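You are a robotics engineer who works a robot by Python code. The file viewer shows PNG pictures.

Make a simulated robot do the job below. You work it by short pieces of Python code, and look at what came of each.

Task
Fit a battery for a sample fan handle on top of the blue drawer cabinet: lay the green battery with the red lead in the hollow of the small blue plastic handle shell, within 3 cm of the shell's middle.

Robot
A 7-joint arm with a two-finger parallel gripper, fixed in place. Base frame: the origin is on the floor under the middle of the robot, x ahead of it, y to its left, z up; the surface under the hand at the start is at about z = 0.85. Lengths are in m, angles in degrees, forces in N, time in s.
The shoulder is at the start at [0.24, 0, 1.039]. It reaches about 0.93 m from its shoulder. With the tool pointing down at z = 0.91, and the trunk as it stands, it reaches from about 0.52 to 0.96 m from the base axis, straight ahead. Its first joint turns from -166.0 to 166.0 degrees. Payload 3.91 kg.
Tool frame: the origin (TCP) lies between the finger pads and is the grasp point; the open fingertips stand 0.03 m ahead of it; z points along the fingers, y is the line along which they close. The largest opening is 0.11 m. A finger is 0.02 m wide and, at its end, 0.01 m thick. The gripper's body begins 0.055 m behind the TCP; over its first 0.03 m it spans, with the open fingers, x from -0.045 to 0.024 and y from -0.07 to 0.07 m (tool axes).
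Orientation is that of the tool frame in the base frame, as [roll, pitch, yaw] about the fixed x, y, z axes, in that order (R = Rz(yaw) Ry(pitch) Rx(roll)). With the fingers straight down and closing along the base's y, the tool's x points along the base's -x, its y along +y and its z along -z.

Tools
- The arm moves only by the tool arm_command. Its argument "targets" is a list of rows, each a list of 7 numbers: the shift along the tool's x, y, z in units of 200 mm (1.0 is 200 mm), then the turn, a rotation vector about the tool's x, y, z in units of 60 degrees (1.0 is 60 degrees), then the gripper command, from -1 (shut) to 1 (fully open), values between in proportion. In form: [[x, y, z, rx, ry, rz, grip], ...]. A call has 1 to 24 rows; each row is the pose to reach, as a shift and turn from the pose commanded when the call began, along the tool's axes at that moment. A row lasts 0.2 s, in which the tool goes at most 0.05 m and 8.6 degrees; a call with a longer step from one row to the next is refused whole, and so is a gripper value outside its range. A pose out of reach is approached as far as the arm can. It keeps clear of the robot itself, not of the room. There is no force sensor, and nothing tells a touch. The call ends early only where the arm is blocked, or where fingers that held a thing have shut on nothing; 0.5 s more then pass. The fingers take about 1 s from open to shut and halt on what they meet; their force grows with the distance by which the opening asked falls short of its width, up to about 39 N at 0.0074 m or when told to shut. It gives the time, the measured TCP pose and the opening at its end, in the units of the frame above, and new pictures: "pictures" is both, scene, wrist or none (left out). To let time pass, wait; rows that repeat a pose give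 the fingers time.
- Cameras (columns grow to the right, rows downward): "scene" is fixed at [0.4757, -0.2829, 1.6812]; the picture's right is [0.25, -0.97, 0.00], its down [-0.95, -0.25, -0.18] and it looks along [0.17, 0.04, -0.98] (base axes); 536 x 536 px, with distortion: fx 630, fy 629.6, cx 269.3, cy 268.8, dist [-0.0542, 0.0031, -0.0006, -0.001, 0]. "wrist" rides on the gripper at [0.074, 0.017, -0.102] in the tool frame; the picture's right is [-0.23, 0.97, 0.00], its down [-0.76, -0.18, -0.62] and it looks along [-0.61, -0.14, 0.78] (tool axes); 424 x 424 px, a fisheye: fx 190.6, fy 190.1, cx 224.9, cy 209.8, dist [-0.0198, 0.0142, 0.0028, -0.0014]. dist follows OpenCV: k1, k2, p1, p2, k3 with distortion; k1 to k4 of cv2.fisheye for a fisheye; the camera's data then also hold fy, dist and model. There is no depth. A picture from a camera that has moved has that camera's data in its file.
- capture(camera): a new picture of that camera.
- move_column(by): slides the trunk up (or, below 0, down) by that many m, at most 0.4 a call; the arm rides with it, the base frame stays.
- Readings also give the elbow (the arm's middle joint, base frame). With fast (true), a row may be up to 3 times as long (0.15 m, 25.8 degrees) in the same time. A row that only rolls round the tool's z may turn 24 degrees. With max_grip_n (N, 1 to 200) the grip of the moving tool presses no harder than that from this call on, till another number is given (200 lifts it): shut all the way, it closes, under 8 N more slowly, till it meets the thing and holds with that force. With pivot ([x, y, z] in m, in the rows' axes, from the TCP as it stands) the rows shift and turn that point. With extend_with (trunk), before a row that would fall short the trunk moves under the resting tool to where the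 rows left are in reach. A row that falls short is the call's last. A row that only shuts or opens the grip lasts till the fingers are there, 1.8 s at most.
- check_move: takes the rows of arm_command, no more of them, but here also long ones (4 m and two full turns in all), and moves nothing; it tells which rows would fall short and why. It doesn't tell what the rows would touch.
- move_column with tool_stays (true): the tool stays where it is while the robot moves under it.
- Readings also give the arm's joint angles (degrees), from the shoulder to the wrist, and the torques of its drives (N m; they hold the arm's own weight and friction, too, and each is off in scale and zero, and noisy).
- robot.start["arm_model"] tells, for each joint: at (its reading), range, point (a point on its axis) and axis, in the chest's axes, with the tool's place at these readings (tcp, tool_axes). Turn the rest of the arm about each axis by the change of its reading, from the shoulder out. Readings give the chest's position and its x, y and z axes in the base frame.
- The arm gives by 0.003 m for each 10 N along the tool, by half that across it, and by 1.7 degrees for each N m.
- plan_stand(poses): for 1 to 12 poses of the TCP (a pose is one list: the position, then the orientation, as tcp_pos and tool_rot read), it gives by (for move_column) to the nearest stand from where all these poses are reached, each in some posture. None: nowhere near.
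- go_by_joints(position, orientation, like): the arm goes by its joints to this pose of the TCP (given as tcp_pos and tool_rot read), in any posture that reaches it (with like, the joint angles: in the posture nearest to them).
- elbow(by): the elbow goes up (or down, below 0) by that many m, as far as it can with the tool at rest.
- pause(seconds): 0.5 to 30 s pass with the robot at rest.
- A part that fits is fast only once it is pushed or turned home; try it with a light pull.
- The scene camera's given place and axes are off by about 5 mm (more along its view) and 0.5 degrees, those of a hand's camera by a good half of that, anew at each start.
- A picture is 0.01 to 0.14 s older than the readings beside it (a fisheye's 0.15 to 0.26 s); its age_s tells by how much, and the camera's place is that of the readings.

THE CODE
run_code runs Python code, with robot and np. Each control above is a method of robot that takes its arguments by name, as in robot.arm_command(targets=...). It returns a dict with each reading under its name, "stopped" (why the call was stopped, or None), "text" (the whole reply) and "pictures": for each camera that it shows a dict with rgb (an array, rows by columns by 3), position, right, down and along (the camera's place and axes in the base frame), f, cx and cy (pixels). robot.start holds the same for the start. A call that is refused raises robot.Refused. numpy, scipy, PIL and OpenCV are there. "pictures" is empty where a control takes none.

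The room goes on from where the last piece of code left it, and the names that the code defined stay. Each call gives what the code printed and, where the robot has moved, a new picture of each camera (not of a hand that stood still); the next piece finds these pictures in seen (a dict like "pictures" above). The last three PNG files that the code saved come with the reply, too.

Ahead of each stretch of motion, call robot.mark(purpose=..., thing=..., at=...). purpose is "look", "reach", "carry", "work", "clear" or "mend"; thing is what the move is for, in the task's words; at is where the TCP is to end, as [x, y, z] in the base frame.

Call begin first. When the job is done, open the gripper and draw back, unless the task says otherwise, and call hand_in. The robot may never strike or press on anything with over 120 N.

Request:
begin()

```text
The code runs in /workdir/runs/start0.
clock: 0.0
tcp_pos: [0.5423, -0.1203, 1.1317]
tool_rot: [-180.0, 0.0, 180.0]
grip_width: 0.1101
joint angles: [-40.0, 106.7, 50.1, 116.2, -125.7, -115.2, -90.5]
joint torques: [0.85, 11.3, -6.86, -3.52, 0.03, 0.06, -0.01]
elbow: [0.5171, 0.1966, 1.1645]
trunk travel left (down, up): [-0.554, 0.128]
chest position: [0.1396, -0.0001, 1.0397]
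chest axes: [[1.0, 0.0, 0.0], [0.0, 1.0, 0.0], [0.0, 0.0, 1.0]]
at 0 s; pictures: scene, wrist
```

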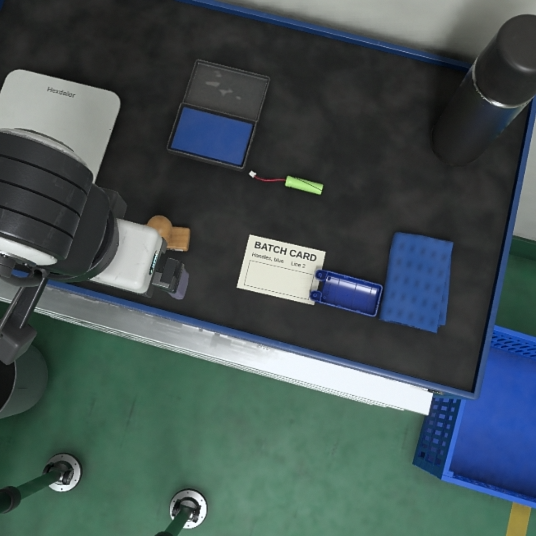

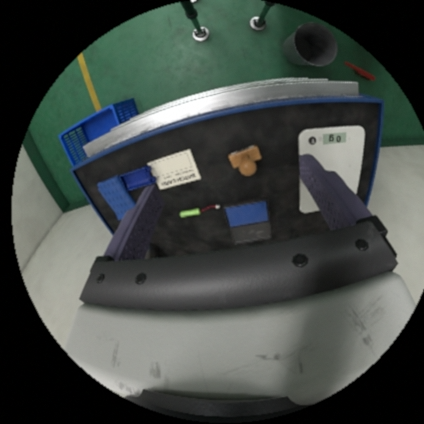

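```python
import cv2
from PIL import Image
from scipy.spatial.transform import Rotation as Rot
P=robot.start['pictures']
for k,v in P.items():
    print(k,{a:b for a,b in v.items() if a!='rgb'})
def crop(p,box,s,name):
    im=Image.fromarray(p['rgb']).crop(box); im=im.resize((im.width*s,im.height*s),Image.BICUBIC); im.save(name)
crop(P['scene'],(235,150,345,220),9,'a.png')
crop(P['scene'],(295,250,405,330),9,'b.png')
crop(P['wrist'],(90,130,280,250),5,'c.png')
print(robot.start['arm_model'])
```

```text
scene {'position': array([ 0.4757, -0.2829,  1.6812]), 'right': array([ 0.2526, -0.9676,  0.    ]), 'down': array([-0.9525, -0.2486, -0.1758]), 'along': array([ 0.1701,  0.0444, -0.9844]), 'f': 630.0, 'cx': 269.3, 'cy': 268.8, 'fy': 629.6, 'dist': array([-0.0542,  0.0031, -0.0006, -0.001 ,  0.    ]), 'model': 'radial', 'age_s': 0.037}
wrist {'position': array([ 0.4681, -0.1028,  1.2318]), 'right': array([ 2.279e-01,  9.737e-01, -1.000e-04]), 'down': array([ 0.7612, -0.1781,  0.6235]), 'along': array([ 0.6072, -0.1422, -0.7817]), 'f': 190.6, 'cx': 224.9, 'cy': 209.8, 'fy': 190.1, 'dist': array([-0.0198,  0.0142,  0.0028, -0.0014]), 'model': 'fisheye', 'age_s': 0.248}
{'at': [-40.02, 106.66, 50.05, 116.2, -125.74, -115.17, -90.51], 'range': [[-164.0, 164.0], [-66.0, 124.0], [-147.0, 147.0], [2.0, 147.0], [-164.0, 164.0], [-115.0, 115.0], [-172.0, 172.0]], 'point': [[0.1, 0.0, 0.1], [0.1, 0.0, 0.0], [0.1792, 0.0665, 0.031], [0.3765, 0.1969, 0.1249], [0.4043, 0.1012, 0.1926], [0.4024, -0.1204, 0.2967], [0.4024, -0.1204, 0.2267]], 'axis': [[0.0, 0.0, -1.0], [0.6431, -0.7658, 0.0], [0.7336, 0.6161, 0.2867], [0.5812, -0.3503, -0.7345], [-0.008, -0.905, 0.4253], [-1.0, 0.0088, -0.0002], [0.0002, -0.0001, -1.0]], 'slides': [False, False, False, False, False, False, False], 'tcp':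 [0.4024, -0.1204, 0.0917], 'tool_axes': [[-1.0, -0.0001, -0.0002], [-0.0001, 1.0, -0.0001], [0.0002, -0.0001, -1.0]]}
at 0 s; pictures: a.png, b.png, c.png
```

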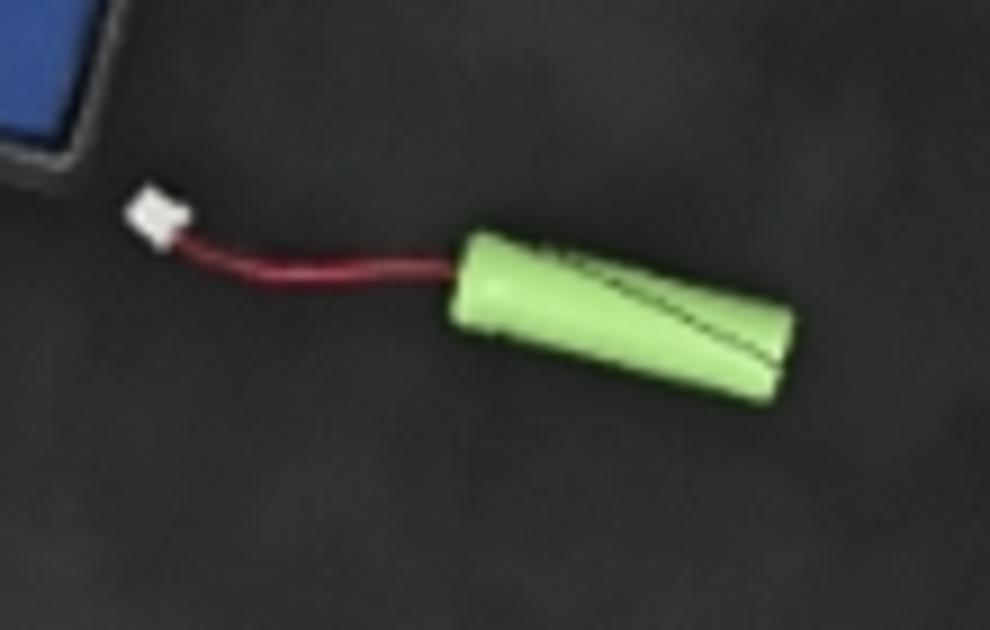

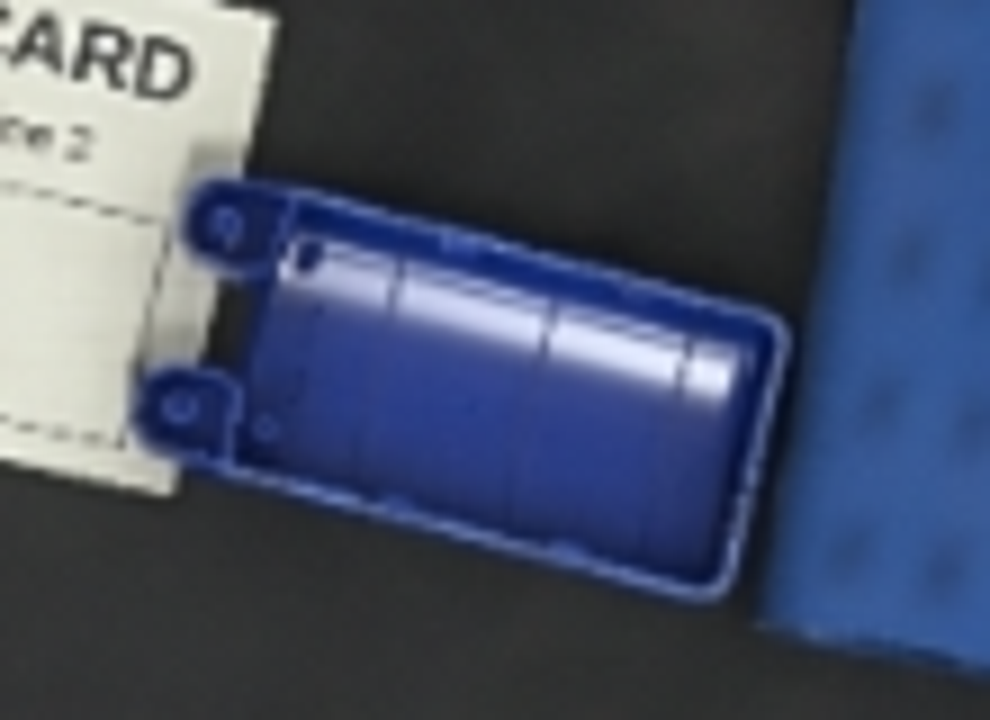

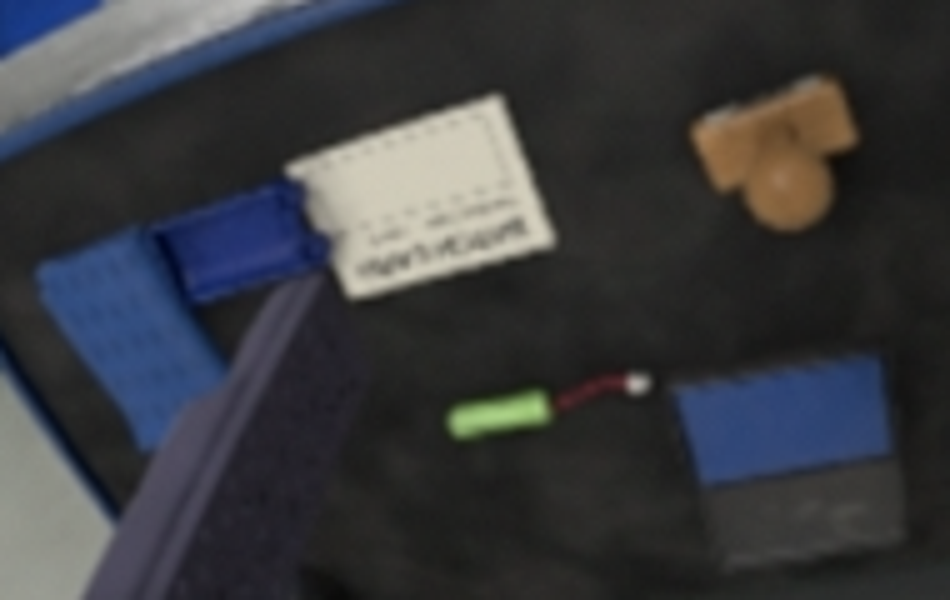

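```python
np.set_printoptions(precision=4,suppress=True)
def K(p): return np.array([[p['f'],0,p['cx']],[0,p['fy'],p['cy']],[0,0,1]])
def Rc(p): return np.array([p['right'],p['down'],p['along']]).T
def ray(p,uv):
    pt=np.array(uv,float).reshape(1,1,2)
    if p['model']=='fisheye': n=cv2.fisheye.undistortPoints(pt,K(p),np.array(p['dist']))
    else: n=cv2.undistortPoints(pt,K(p),np.array(p['dist']))
    d=Rc(p)@np.append(n.ravel(),1); return np.array(p['position']),d/np.linalg.norm(d)
def onz(p,uv,z):
    o,d=ray(p,uv); return o+d*(z-o[2])/d[2]
def proj(p,X):
    X=np.atleast_2d(np.array(X,float)); c=(np.linalg.inv(Rc(p))@(X-p['position']).T).T.reshape(-1,1,3).copy()
    if p['model']=='fisheye': uv,_=cv2.fisheye.projectPoints(c,np.zeros(3),np.zeros(3),K(p),np.array(p['dist']))
    else: uv,_=cv2.projectPoints(c,np.zeros(3),np.zeros(3),K(p),np.array(p['dist']))
    return uv.reshape(-1,2)
def tri(*obs):
    A=np.zeros((3,3));b=np.zeros(3);rs=[ray(p,uv) for p,uv in obs]
    for o,d in rs:
        M=np.eye(3)-np.outer(d,d);A+=M;b+=M@o
    X=np.linalg.solve(A,b)
    return X,[round(float(np.linalg.norm(np.cross(X-o,d))),4) for o,d in rs]
def un(box,s,u,v): return (box[0]+(u+.5)/s-.5, box[1]+(v+.5)/s-.5)
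S0,W0=P['scene'],P['wrist']
a=lambda u,v:un((235,150),9,u,v); b=lambda u,v:un((295,250),9,u,v); c=lambda u,v:un((90,130),5,u,v)
print('plug',tri((S0,a(157,215)),(W0,c(638,383))))
print('bat',tri((S0,a(622,318)),(W0,c(499,415))))
print('card far right',tri((S0,b(278,14)),(W0,c(350,300))))
print('card near right',tri((S0,b(173,495)),(W0,c(286,165))))
print('card far left',tri((S0,(249,235)),(W0,c(556,244))))
print('card near left',tri((S0,(237,287)),(W0,c(501,94))))
for z in (0.857,):
    print('bat ends',onz(S0,a(460,277),z),onz(S0,a(785,357),z),'w',onz(S0,a(795,310),z),onz(S0,a(772,405),z),'plug',onz(S0,a(157,215),z))
for n,uv in dict(fl=(290,192),fr=(792,318),nr=(722,603),nl=(225,468),e1=(226,226),e2=(181,407),post1=(308,256),post2=(265,427)).items():
    print(n,onz(S0,b(*uv),0.865))
crop(S0,(0,0,536,536),2,'a.png');crop(W0,(0,0,424,424),3,'b.png')
```

```text
plug (array([ 0.7414, -0.188 ,  0.8581]), [0.0019, 0.0019])
bat (array([ 0.7419, -0.2608,  0.8624]), [0.0016, 0.0016])
card far right (array([ 0.6616, -0.3118,  0.8558]), [0.0012, 0.0012])
card near right (array([ 0.5877, -0.3146,  0.8513]), [0.0004, 0.0004])
card far left (array([ 0.6588, -0.2058,  0.8523]), [0.0024, 0.0024])
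card near left (array([ 0.5864, -0.2089,  0.8431]), [0.001, 0.001])
bat ends [ 0.7425 -0.2364  0.857 ] [ 0.7427 -0.2871  0.857 ] w [ 0.7503 -0.2868  0.857 ] [ 0.7349 -0.287   0.857 ] plug [ 0.7404 -0.1894  0.857 ]
fl [ 0.6331 -0.32    0.865 ]
fr [ 0.6335 -0.3954  0.865 ]
nr [ 0.5903 -0.3949  0.865 ]
nl [ 0.5913 -0.3205  0.865 ]
e1 [ 0.6259 -0.3121  0.865 ]
e2 [ 0.5983 -0.3122  0.865 ]
post1 [ 0.6246 -0.3248  0.865 ]
post2 [ 0.5985 -0.3247  0.865 ]
at 0 s; pictures: a.png, b.png
```

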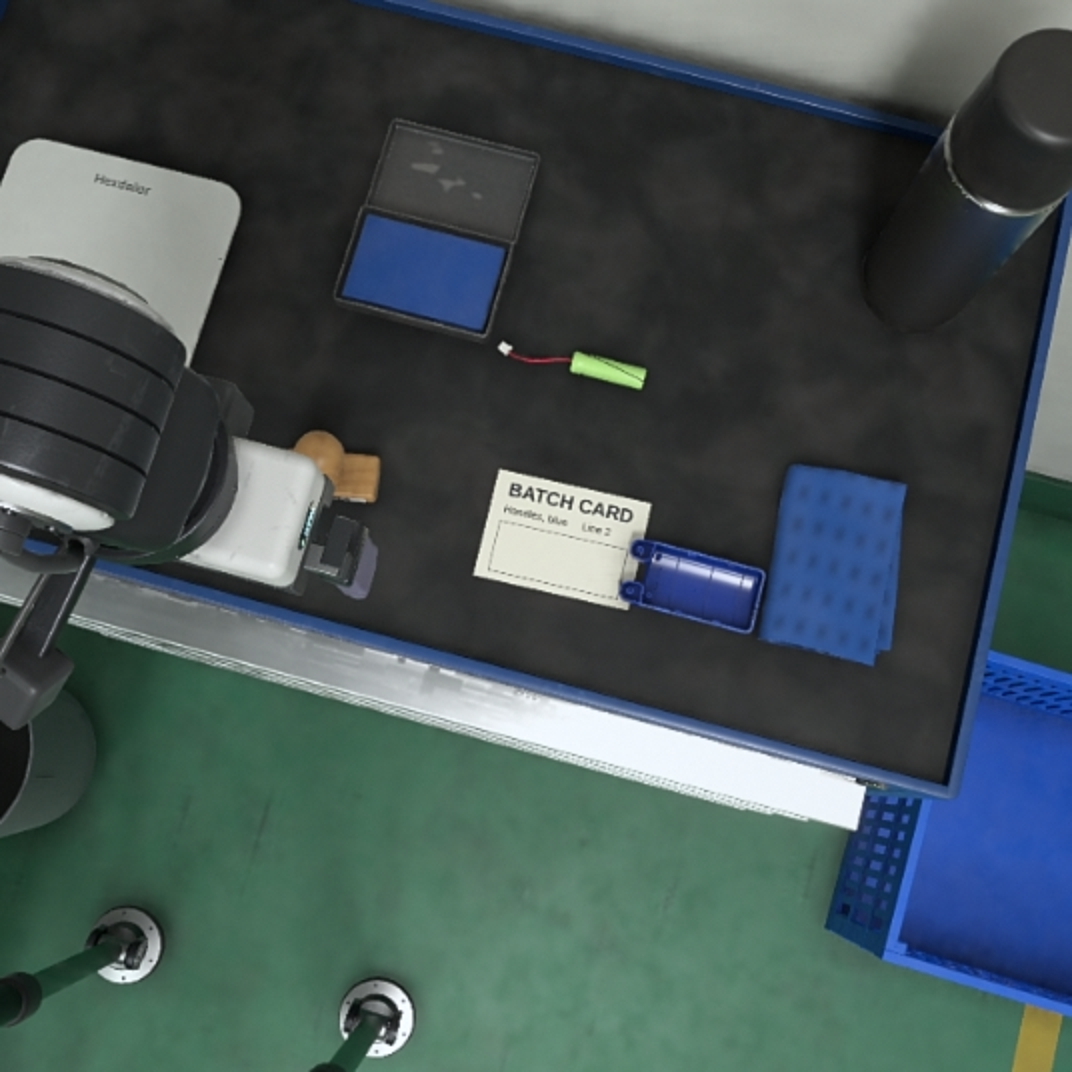

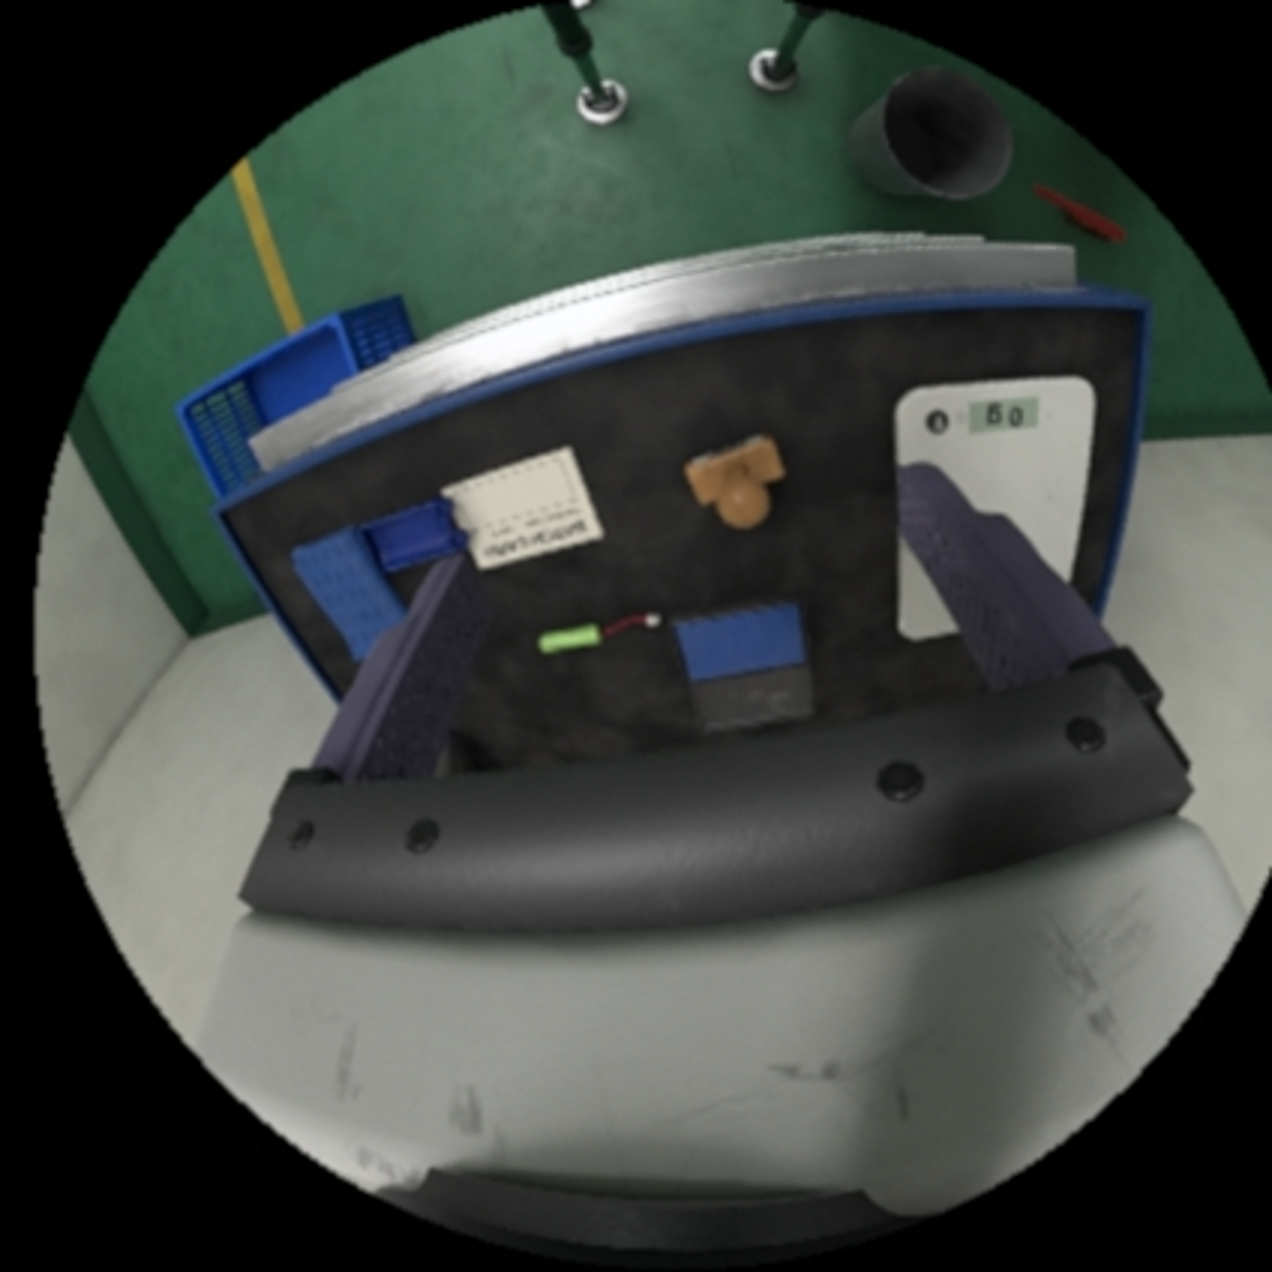

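```python
def RR(rpy): return Rot.from_euler('xyz',rpy,degrees=True)
cmd={'p':np.array(robot.start['tcp_pos']),'R':RR(robot.start['tool_rot']),'g':1.0}
def g_of(w): return float(np.clip(w/0.11*2-1,-1,1))
def rows_for(poses):
    out=[]
    for p,R,g in poses:
        d=cmd['R'].inv().apply(np.array(p)-cmd['p'])/0.2
        r=(cmd['R'].inv()*R).as_rotvec(degrees=True)/60
        out.append([*map(float,d),*map(float,r),float(g)])
    return out
def line(p,R,g,n,ease=True):
    out=[];rv=(cmd['R'].inv()*R).as_rotvec()
    for i in range(1,n+1):
        t=i/n; s=(0.5*t+0.5*(3*t*t-2*t**3)) if ease else t
        out.append((cmd['p']+s*(np.array(p)-cmd['p']),cmd['R']*Rot.from_rotvec(rv*s),cmd['g']+(g-cmd['g'])*t))
    return out
def run(poses,**kw):
    r=robot.arm_command(targets=rows_for(poses),**kw)
    cmd['p'],cmd['R'],cmd['g']=np.array(poses[-1][0]),poses[-1][1],poses[-1][2]
    print(r['text']); return r
RG=RR([180,0,90])
poses=line([0.742,-0.262,0.945],RG,g_of(0.045),14)
print(robot.check_move(targets=rows_for(poses))['text'])
print(robot.check_move(targets=rows_for(poses+[([0.742,-0.262,0.883],RG,0),([0.742,-0.262,0.95],RG,0),([0.612,-0.358,0.95],RG,0),([0.612,-0.358,0.885],RG,0)]))['text'])
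```

```text
every row is in reach
every row is in reach
at 0 s; pictures: scene, wrist
```

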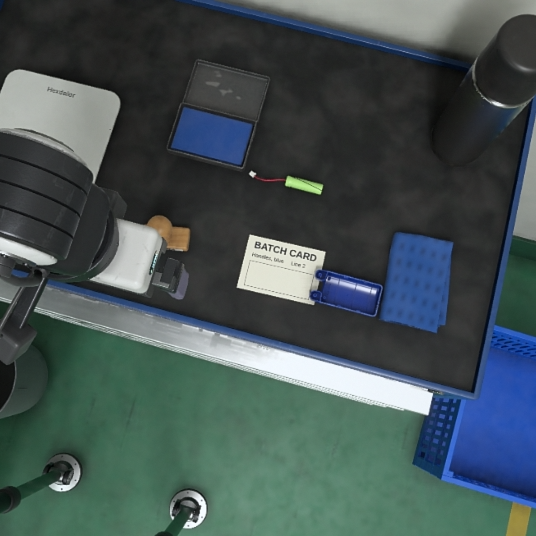

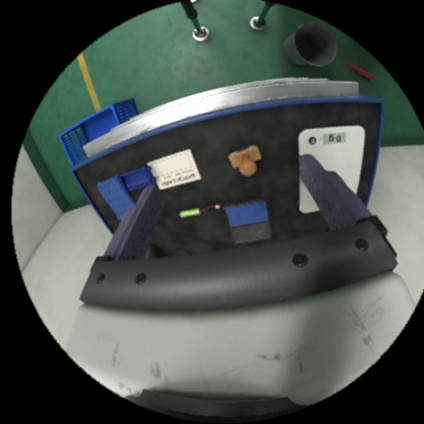

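```python
robot.mark(purpose='reach',thing='green battery with the red lead',at=[0.742,-0.262,0.884])
r=run(line([0.742,-0.262,0.925],RG,g_of(0.045),14),pictures='both')
S1,W1=r['pictures']['scene'],r['pictures']['wrist']
crop(W1,(0,0,424,424),3,'a.png')
crop(W1,(150,100,300,250),7,'b.png')
print(proj(W1,[[0.7425,-0.2364,0.857],[0.7427,-0.2871,0.857]]))
```

```text
clock: 3.3
tcp_pos: [0.7421, -0.2628, 0.9239]
tool_rot: [-179.7, 0.0, 90.1]
grip_width: 0.0452
joint angles: [-15.7, 95.2, 82.3, 86.1, -95.0, -98.1, 18.8]
joint torques: [1.17, 16.73, -9.36, -0.33, 0.14, 0.16, 0.02]
elbow: [0.5937, 0.0628, 1.0763]
joints allow a turn about the tool's z of: [150.0, -190.0]
trunk travel left (down, up): [-0.554, 0.128]
chest position: [0.141, 0.0001, 1.0398]
chest axes: [[1.0, 0.0, 0.0001], [0.0, 1.0, 0.0], [-0.0001, 0.0, 1.0]]
[[220.1507 137.3608]
 [231.9888 183.0719]]
at 3 s; pictures: scene, wrist, a.png, b.png
```

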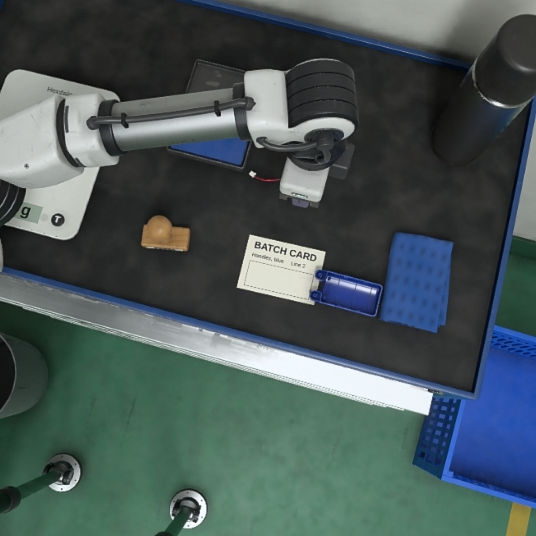

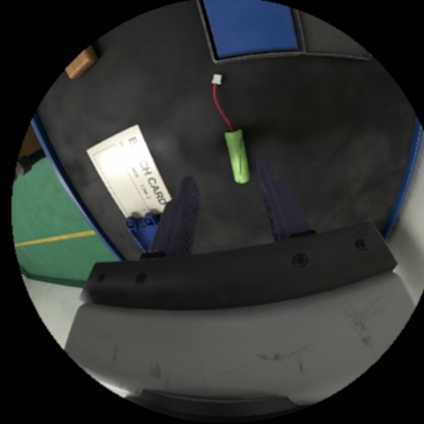

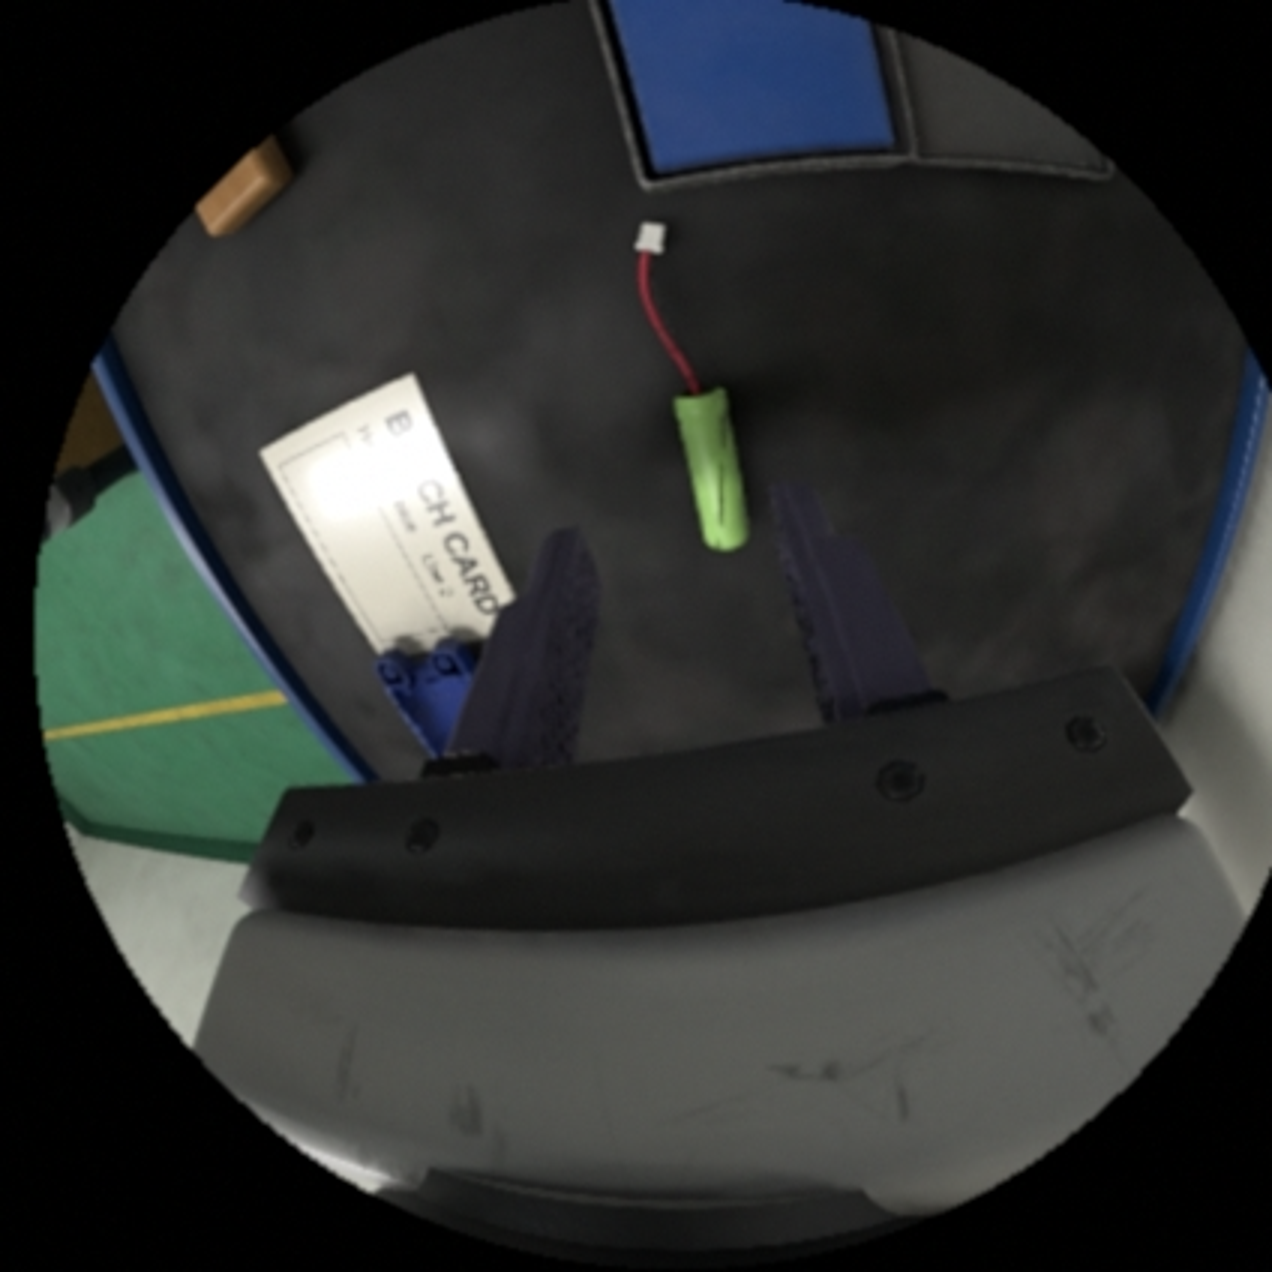

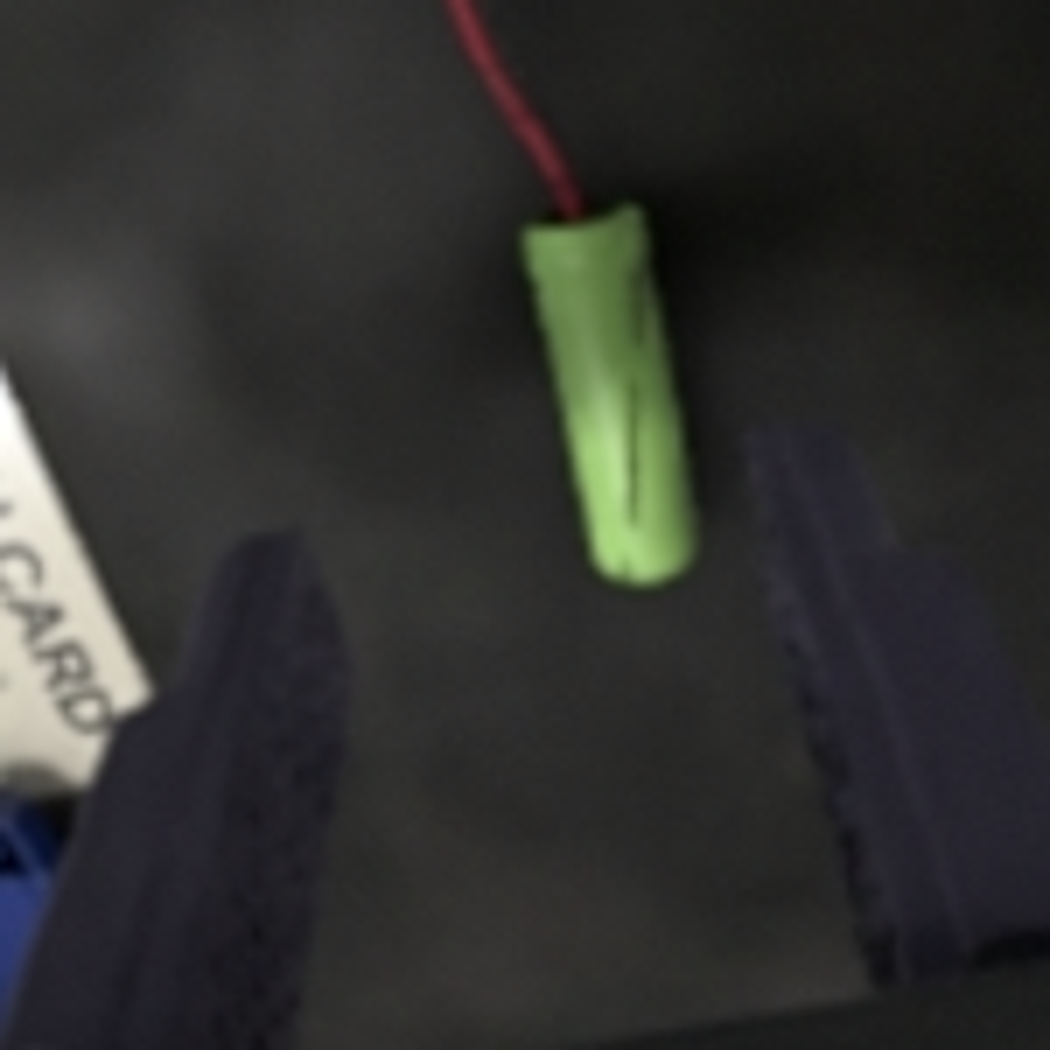

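```python
def avg(cam,n=4):
    ps=[robot.capture(camera=cam)['pictures'][cam] for _ in range(n)]
    p=dict(ps[-1]); p['rgb']=np.mean([q['rgb'].astype(float) for q in ps],0).round().astype(np.uint8); return p
W1=avg('wrist');S1=avg('scene')
print({a_:b_ for a_,b_ in W1.items() if a_!='rgb'})
def cropg(p,box,s,name,gam=0.6,pts=None):
    im=Image.fromarray((255*(p['rgb']/255.)**gam).astype(np.uint8)).crop(box); im=np.array(im.resize((im.width*s,im.height*s),Image.BICUBIC))
    if pts is not None:
        for u,v in pts: cv2.drawMarker(im,(int(round((u+.5-box[0])*s-.5)),int(round((v+.5-box[1])*s-.5))),(255,0,0),cv2.MARKER_CROSS,10,1)
    Image.fromarray(im).save(name)
T1=(np.array(r['tcp_pos']),RR(r['tool_rot']))
ft=[T1[0]+T1[1].apply([x,s*(0.0226+t),z]) for s in(-1,1) for x in (-.01,.01) for t in (0,.01) for z in (.03,)]
cropg(W1,(140,110,320,270),6,'a.png',pts=proj(W1,ft))
cropg(W1,(70,110,190,260),7,'b.png',gam=0.9)
cropg(W1,(180,20,320,140),7,'c.png',gam=0.9)
```

```text
{'position': array([ 0.7589, -0.1878,  1.0274]), 'right': array([ 0.9741, -0.2265, -0.0037]), 'down': array([-0.1748, -0.762 ,  0.6235]), 'along': array([-0.144 , -0.6066, -0.7818]), 'f': 190.6, 'cx': 224.9, 'cy': 209.8, 'fy': 190.1, 'dist': array([-0.0198,  0.0142,  0.0028, -0.0014]), 'model': 'fisheye', 'age_s': 0.242}
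at 3 s; pictures: a.png, b.png, c.png
```

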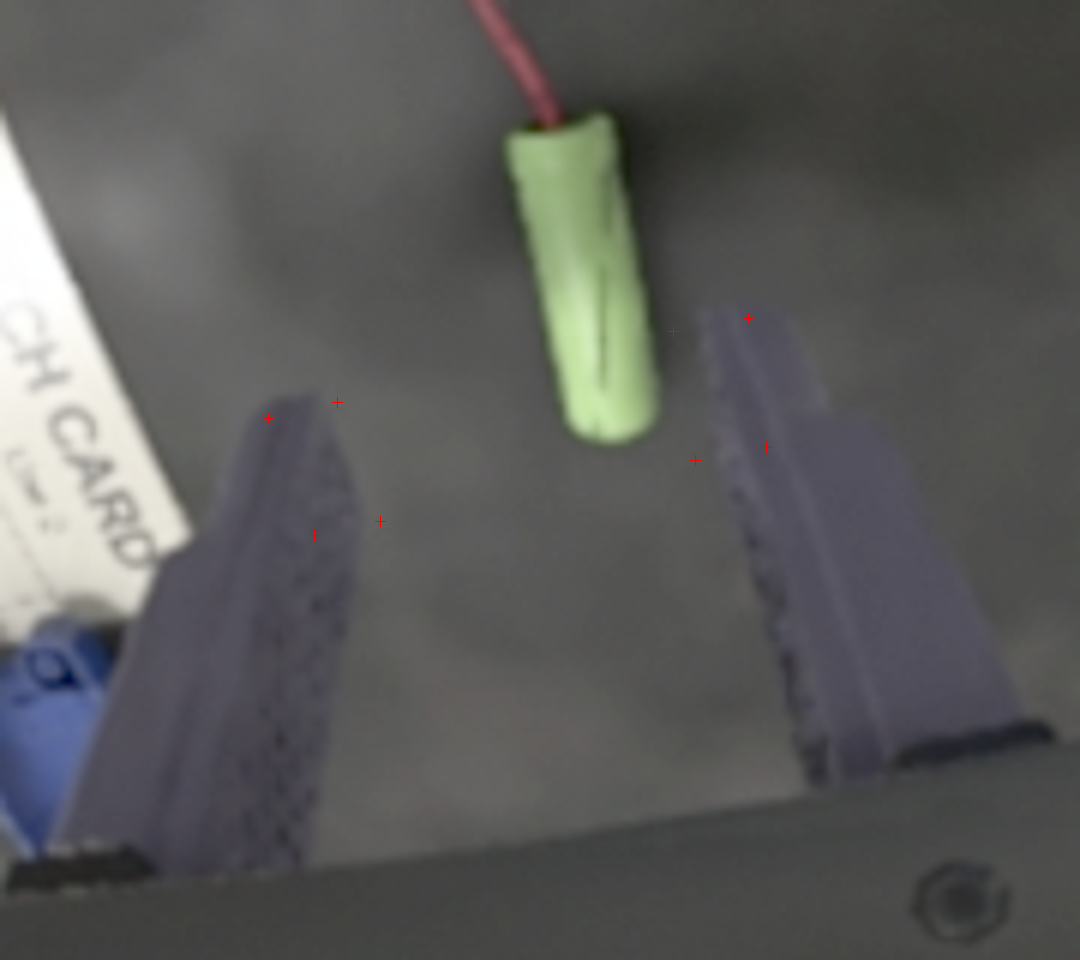

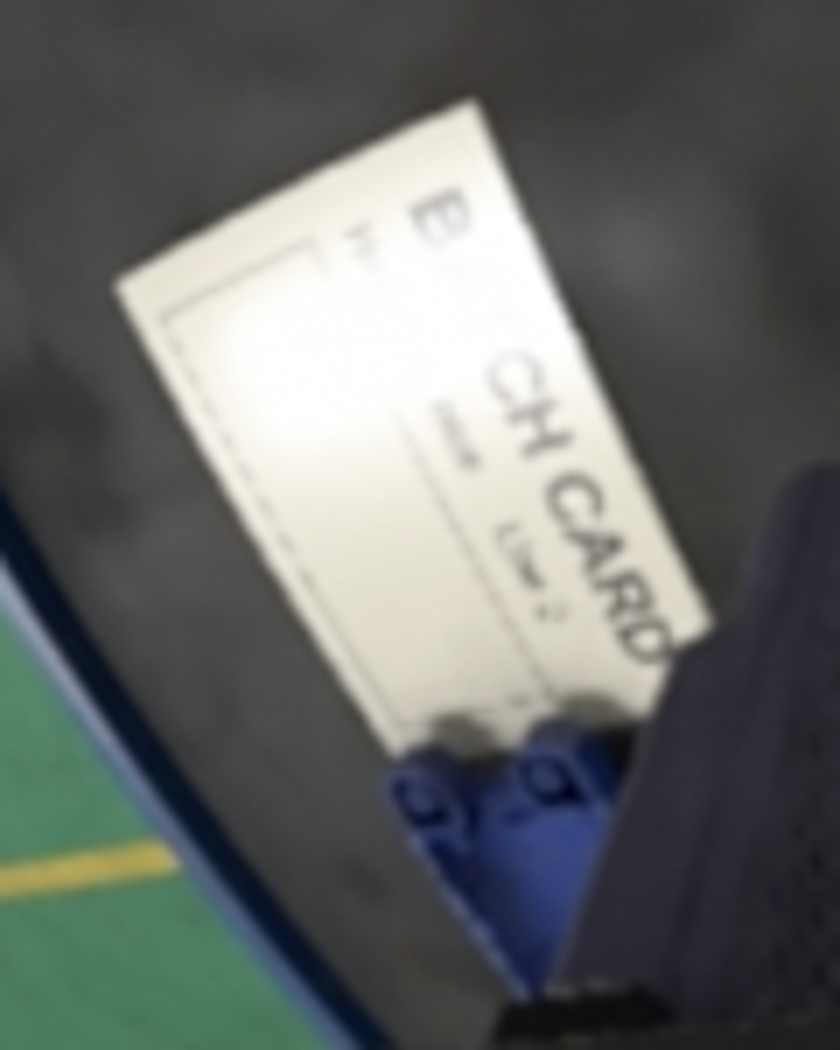

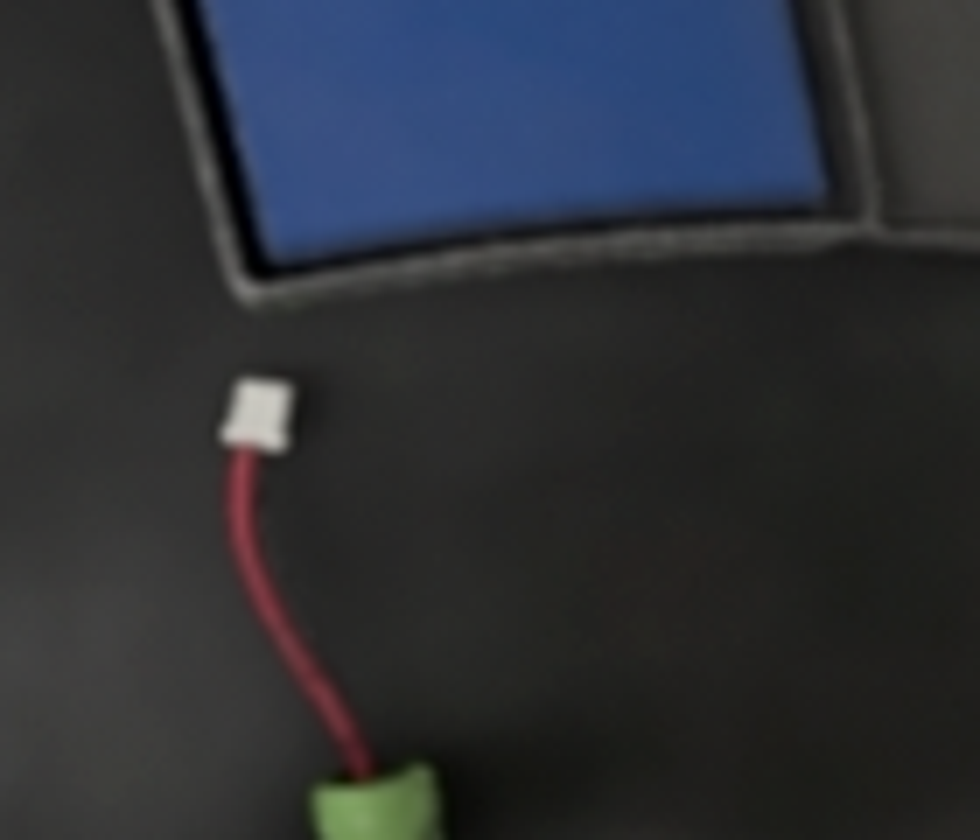

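```python
T0=(np.array(robot.start['tcp_pos']),RR(robot.start['tool_rot']))
ft=[T0[0]+T0[1].apply([x,s*(0.055+t),z]) for s in(-1,1) for x in (-.01,.01) for t in (0,.01) for z in (.03,)]
cropg(W0,(100,130,380,280),5,'a.png',pts=proj(W0,ft))
cropg(S1,(225,225,395,325),8,'b.png',gam=0.9)
cropg(S0,(160,50,330,200),7,'c.png',gam=0.8)
```

```text
at 3 s; pictures: a.png, b.png, c.png
```

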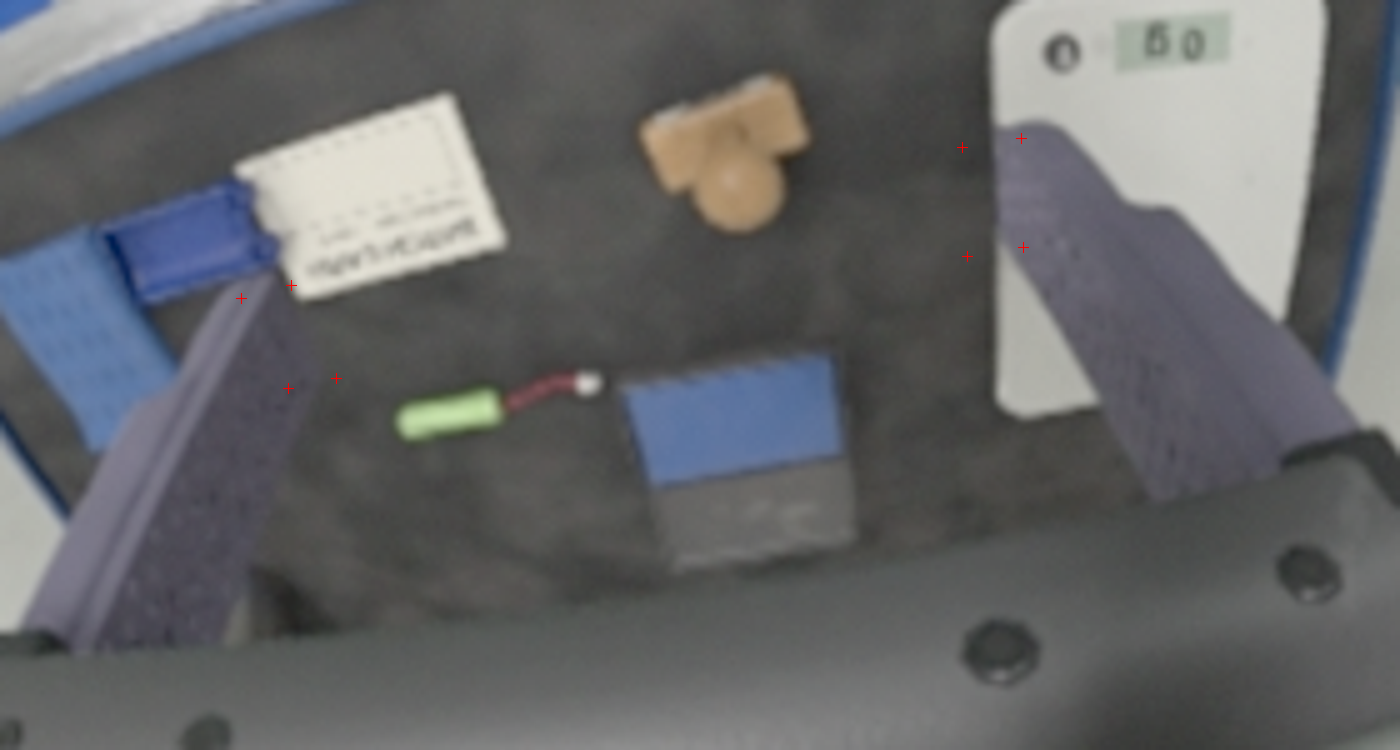

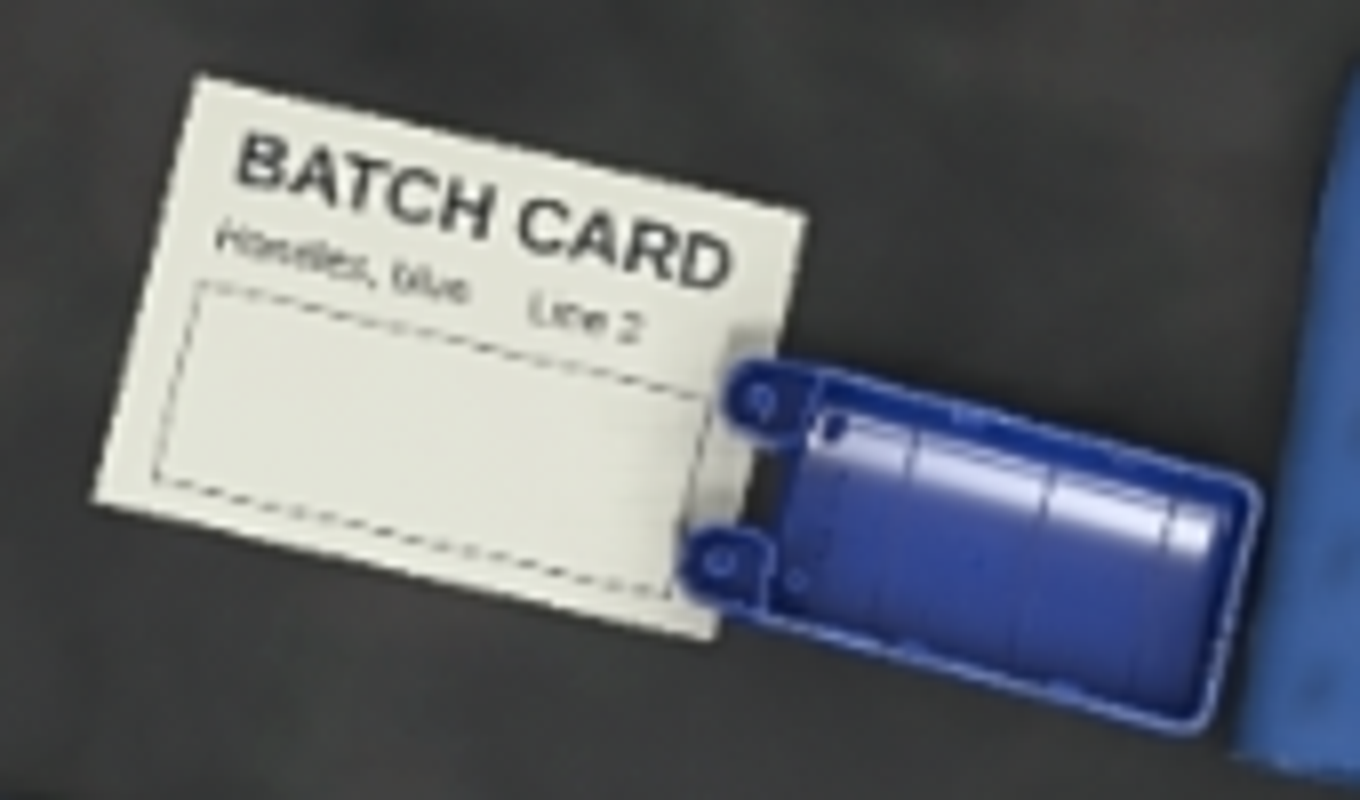

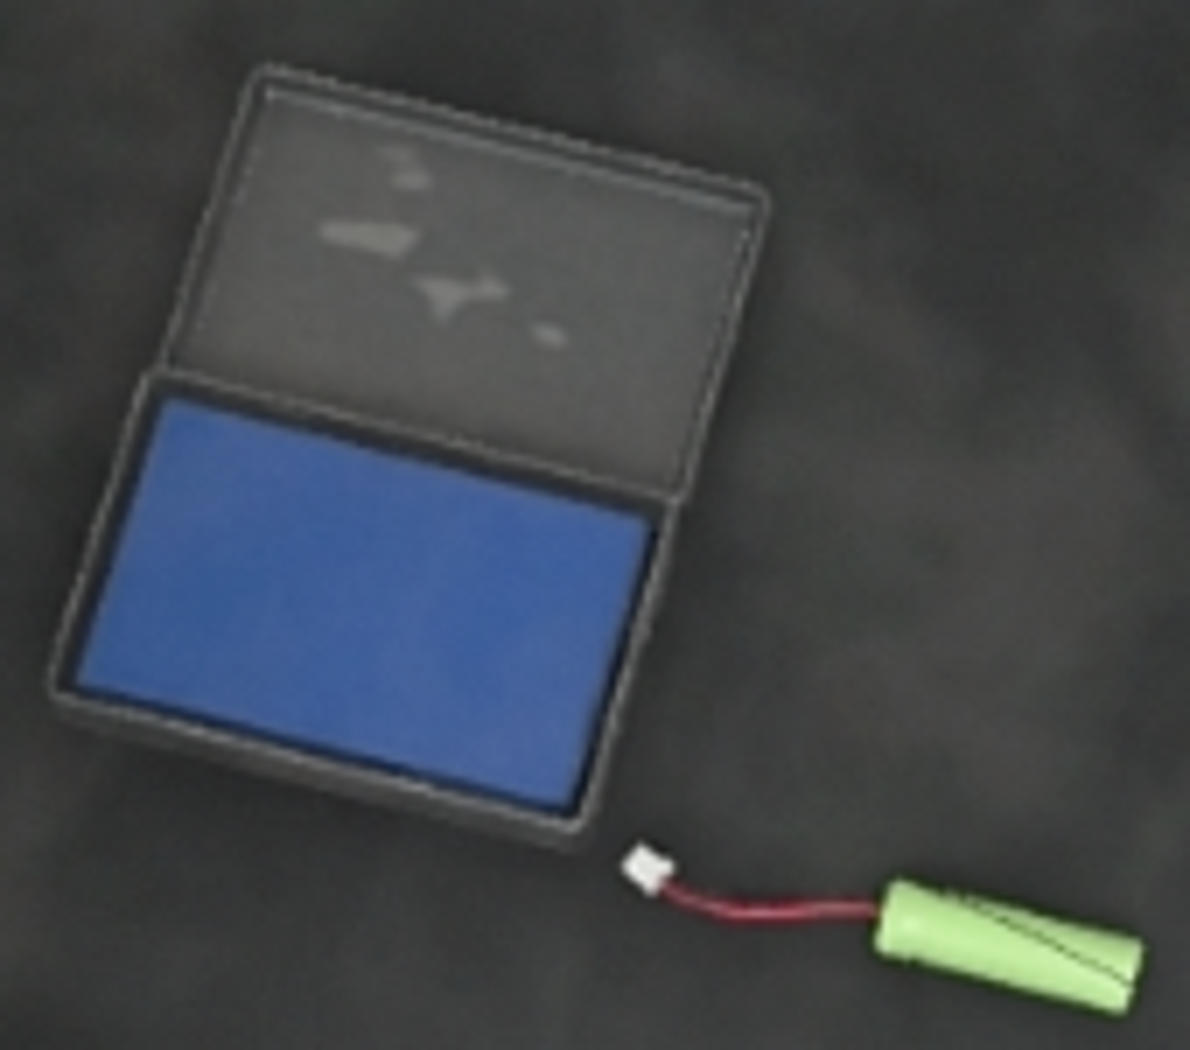

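```python
from scipy.optimize import least_squares
sb=lambda u,v:un((225,225),8,u,v); sc=lambda u,v:un((160,50),7,u,v); w0=lambda u,v:un((100,130),5,u,v)
wa=lambda u,v:un((140,110),6,u,v); wb=lambda u,v:un((70,110),7,u,v); wc=lambda u,v:un((180,20),7,u,v)
cams={'S':S0,'W0':W0,'W1':W1}
obs={'cFL':{'S':sb(197,73),'W0':w0(508,244),'W1':wb(474,97)},
'cFR':{'S':sb(808,212),'W0':w0(300,300)},
'cNR':{'S':sb(714,642),'W0':w0(235,166)},
'cNL':{'S':sb(91,500),'W0':w0(452,93),'W1':wb(114,287)},
'plug':{'S':sc(647,869),'W0':w0(588,383),'W1':wc(260,413)},
'pNR':{'S':sc(567,808),'W0':w0(625,391),'W1':wc(272,265)},
'pFR':{'S':sc(650,520),'W0':w0(654,487),'W1':wc(826,197)},
'pFL':{'S':sc(168,397),'W0':w0(842,453)},
'pNL':{'S':sc(77,683),'W0':w0(829,356)},
'b1':{'S':sc(886,916),'W0':w0(500,406),'W1':wa(560,127)},
'b2':{'S':sc(1133,978),'W0':w0(403,424),'W1':wa(612,415)},
'e1':{'S':sb(761,402),'W1':wb(552,778)},
'e2':{'S':sb(721,560),'W1':wb(420,798)},
'T':{'S':(58,219.5),'W0':w0(1062,52)},
}
tips=[('W0',T0,0.1101,-1,w0(275,272)),('W0',T0,0.1101,1,w0(997,127)),('W1',T1,0.0452,-1,wa(315,394)),('W1',T1,0.0452,1,wa(700,313))]
def adj(p,x):
    q=dict(p); R=Rc(p); U,_,Vt=np.linalg.svd(R); R=U@Vt
    q['position']=p['position']+R@x[:3]; R2=R@Rot.from_rotvec(x[3:6]).as_matrix()
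    q['right'],q['down'],q['along']=R2.T; return q
def BA(use_tips=True,show=True):
    names=list(obs)
    x0=np.concatenate([np.zeros(15)]+[tri(*[(cams[k],uv) for k,uv in obs[n].items()])[0] for n in names])
    def f(x):
        C={k:adj(p,x[:6] if k[0]=='S' else x[6:12]) for k,p in cams.items()}
        res=[x[:3]/[.004,.004,.007],x[3:6]/np.radians(.5),x[6:9]/.003,x[9:12]/np.radians(.3),x[12:15]/[.002,.004,.001]]
        X=dict(zip(names,x[15:].reshape(-1,3)))
        for n in names:
            for k,uv in obs[n].items(): res.append((proj(C[k],X[n])[0]-uv)/0.5)
        zs=np.array([X[n][2] for n in('cFL','cFR','cNR','cNL')]);res.append((zs-zs.mean())/.0005)
        zs=np.array([X[n][2] for n in('pFL','pFR','pNR','pNL')]);res.append((zs-zs.mean())/.0005)
        if use_tips:
            for k,T,w,s,uv in tips: res.append((proj(C[k],T[0]+T[1].apply([.01+x[12],s*(w/2+x[13]),.03+x[14]]))[0]-uv)/1.0)
        return np.concatenate(res)
    s=least_squares(f,x0,x_scale=1e-3,loss='soft_l1',f_scale=2); x=s.x
    sd=np.sqrt(np.diag(np.linalg.inv(s.jac.T@s.jac)))
    X=dict(zip(names,x[15:].reshape(-1,3)))
    if show:
        print('cost',s.cost,'scene',x[:3],np.degrees(x[3:6]),'wrist',x[6:9],np.degrees(x[9:12]),'tip',x[12:15],'maxres',abs(s.fun).max())
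        for n,e in zip(names,sd[15:].reshape(-1,3)): print(n,X[n],e)
    return x,X
BA(False);x,X=BA()
```

```text
cost 10.379805418695723 scene [-0.0003 -0.0006 -0.0083] [0.4618 0.1386 0.052 ] wrist [-0.0026  0.0033  0.0055] [-0.2217  0.1805  0.0034] tip [-0.  0. -0.] maxres 1.8318587128985335
cFL [ 0.6666 -0.206   0.8541] [0.0011 0.0011 0.0043]
cFR [ 0.6694 -0.3133  0.8542] [0.0012 0.0011 0.0044]
cNR [ 0.594  -0.3153  0.8541] [0.0011 0.0011 0.0044]
cNL [ 0.5907 -0.2082  0.8541] [0.001  0.0011 0.0043]
plug [ 0.749  -0.1887  0.8584] [0.0015 0.0014 0.0047]
pNR [ 0.7548 -0.1713  0.8642] [0.0016 0.0015 0.0047]
pFR [ 0.8187 -0.1712  0.8643] [0.0022 0.0016 0.0047]
pFL [ 0.8193 -0.0706  0.8642] [0.0024 0.0021 0.0047]
pNL [ 0.756  -0.0704  0.8642] [0.002  0.002  0.0047]
b1 [ 0.7517 -0.2372  0.8595] [0.0015 0.0012 0.0047]
b2 [ 0.7502 -0.2869  0.8614] [0.0015 0.0012 0.0045]
e1 [ 0.6333 -0.313   0.8665] [0.001  0.001  0.0043]
e2 [ 0.6053 -0.3121  0.8672] [0.001  0.001  0.0043]
T [0.6187 0.0501 0.8616] [0.0028 0.0041 0.0088]
cost 13.363576879787644 scene [-0.0006 -0.0005 -0.0101] [0.4829 0.1461 0.0207] wrist [-0.001   0.0009  0.006 ] [-0.4007  0.1377 -0.0547] tip [-0.0008  0.0023 -0.0001] maxres 1.9843250490317803
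cFL [ 0.6675 -0.2054  0.8511] [0.0007 0.001  0.0025]
cFR [ 0.6704 -0.3133  0.8513] [0.0009 0.001  0.0026]
cNR [ 0.5945 -0.3153  0.8512] [0.0009 0.001  0.0026]
cNL [ 0.5911 -0.2076  0.8512] [0.0009 0.0009 0.0025]
plug [ 0.7505 -0.1879  0.8552] [0.0007 0.0011 0.0031]
pNR [ 0.7563 -0.1704  0.861 ] [0.0007 0.0012 0.003 ]
pFR [ 0.8207 -0.1703  0.8611] [0.0011 0.0014 0.0031]
pFL [ 0.8212 -0.0691  0.861 ] [0.0015 0.0017 0.0031]
pNL [ 0.7574 -0.0689  0.861 ] [0.0014 0.0015 0.0031]
b1 [ 0.7532 -0.2368  0.8564] [0.0007 0.0011 0.003 ]
b2 [ 0.7517 -0.2868  0.8585] [0.0007 0.0011 0.0028]
e1 [ 0.634  -0.313   0.8641] [0.0008 0.001  0.0027]
e2 [ 0.6059 -0.3122  0.8648] [0.0009 0.001  0.0027]
T [0.6194 0.0526 0.8572] [0.0026 0.0035 0.0077]
at 3 s; pictures: none, as the robot has not moved
```

```python
robot.mark(purpose='reach',thing='green battery with the red lead',at=[0.752,-0.2615,0.8845])
RG2=RR([180,0,89.5])
poses=[([0.748,-0.2618,0.916],RG2,g_of(0.042)),([0.7515,-0.2615,0.903],RG2,g_of(0.038)),([0.752,-0.2615,0.892],RG2,g_of(0.035)),([0.752,-0.2615,0.8865],RG2,g_of(0.032)),([0.752,-0.2615,0.8845],RG2,g_of(0.032))]
r=run(poses)
T2=(np.array(r['tcp_pos']),RR(r['tool_rot'])); w2=r['grip_width']
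W2=avg('wrist')
ft=[T2[0]+T2[1].apply([xx,s*(w2/2+x[13]),.03]) for s in(-1,1) for xx in (-.01,.01)]
cropg(W2,(140,90,320,270),6,'a.png',pts=proj(adj(W2,x[6:12]),ft+[X['b1'],X['b2']]))
cropg(W2,(40,110,190,280),6,'b.png',gam=0.9)
cropg(W2,(150,20,330,160),6,'c.png',gam=0.9)
```

```text
clock: 4.7
tcp_pos: [0.7525, -0.2611, 0.8818]
tool_rot: [-179.9, -0.1, 89.4]
grip_width: 0.0319
joint angles: [-15.7, 92.3, 85.4, 85.3, -92.0, -94.9, 20.8]
joint torques: [0.67, 17.19, -9.49, 0.38, 0.07, 0.09, -0.01]
elbow: [0.5938, 0.0621, 1.057]
joints allow a turn about the tool's z of: [150.0, -190.0]
trunk travel left (down, up): [-0.554, 0.128]
chest position: [0.141, 0.0001, 1.0395]
chest axes: [[1.0, 0.0, 0.0], [0.0, 1.0, 0.0], [0.0, 0.0, 1.0]]
at 5 s; pictures: scene, wrist, a.png, b.png, c.png
```

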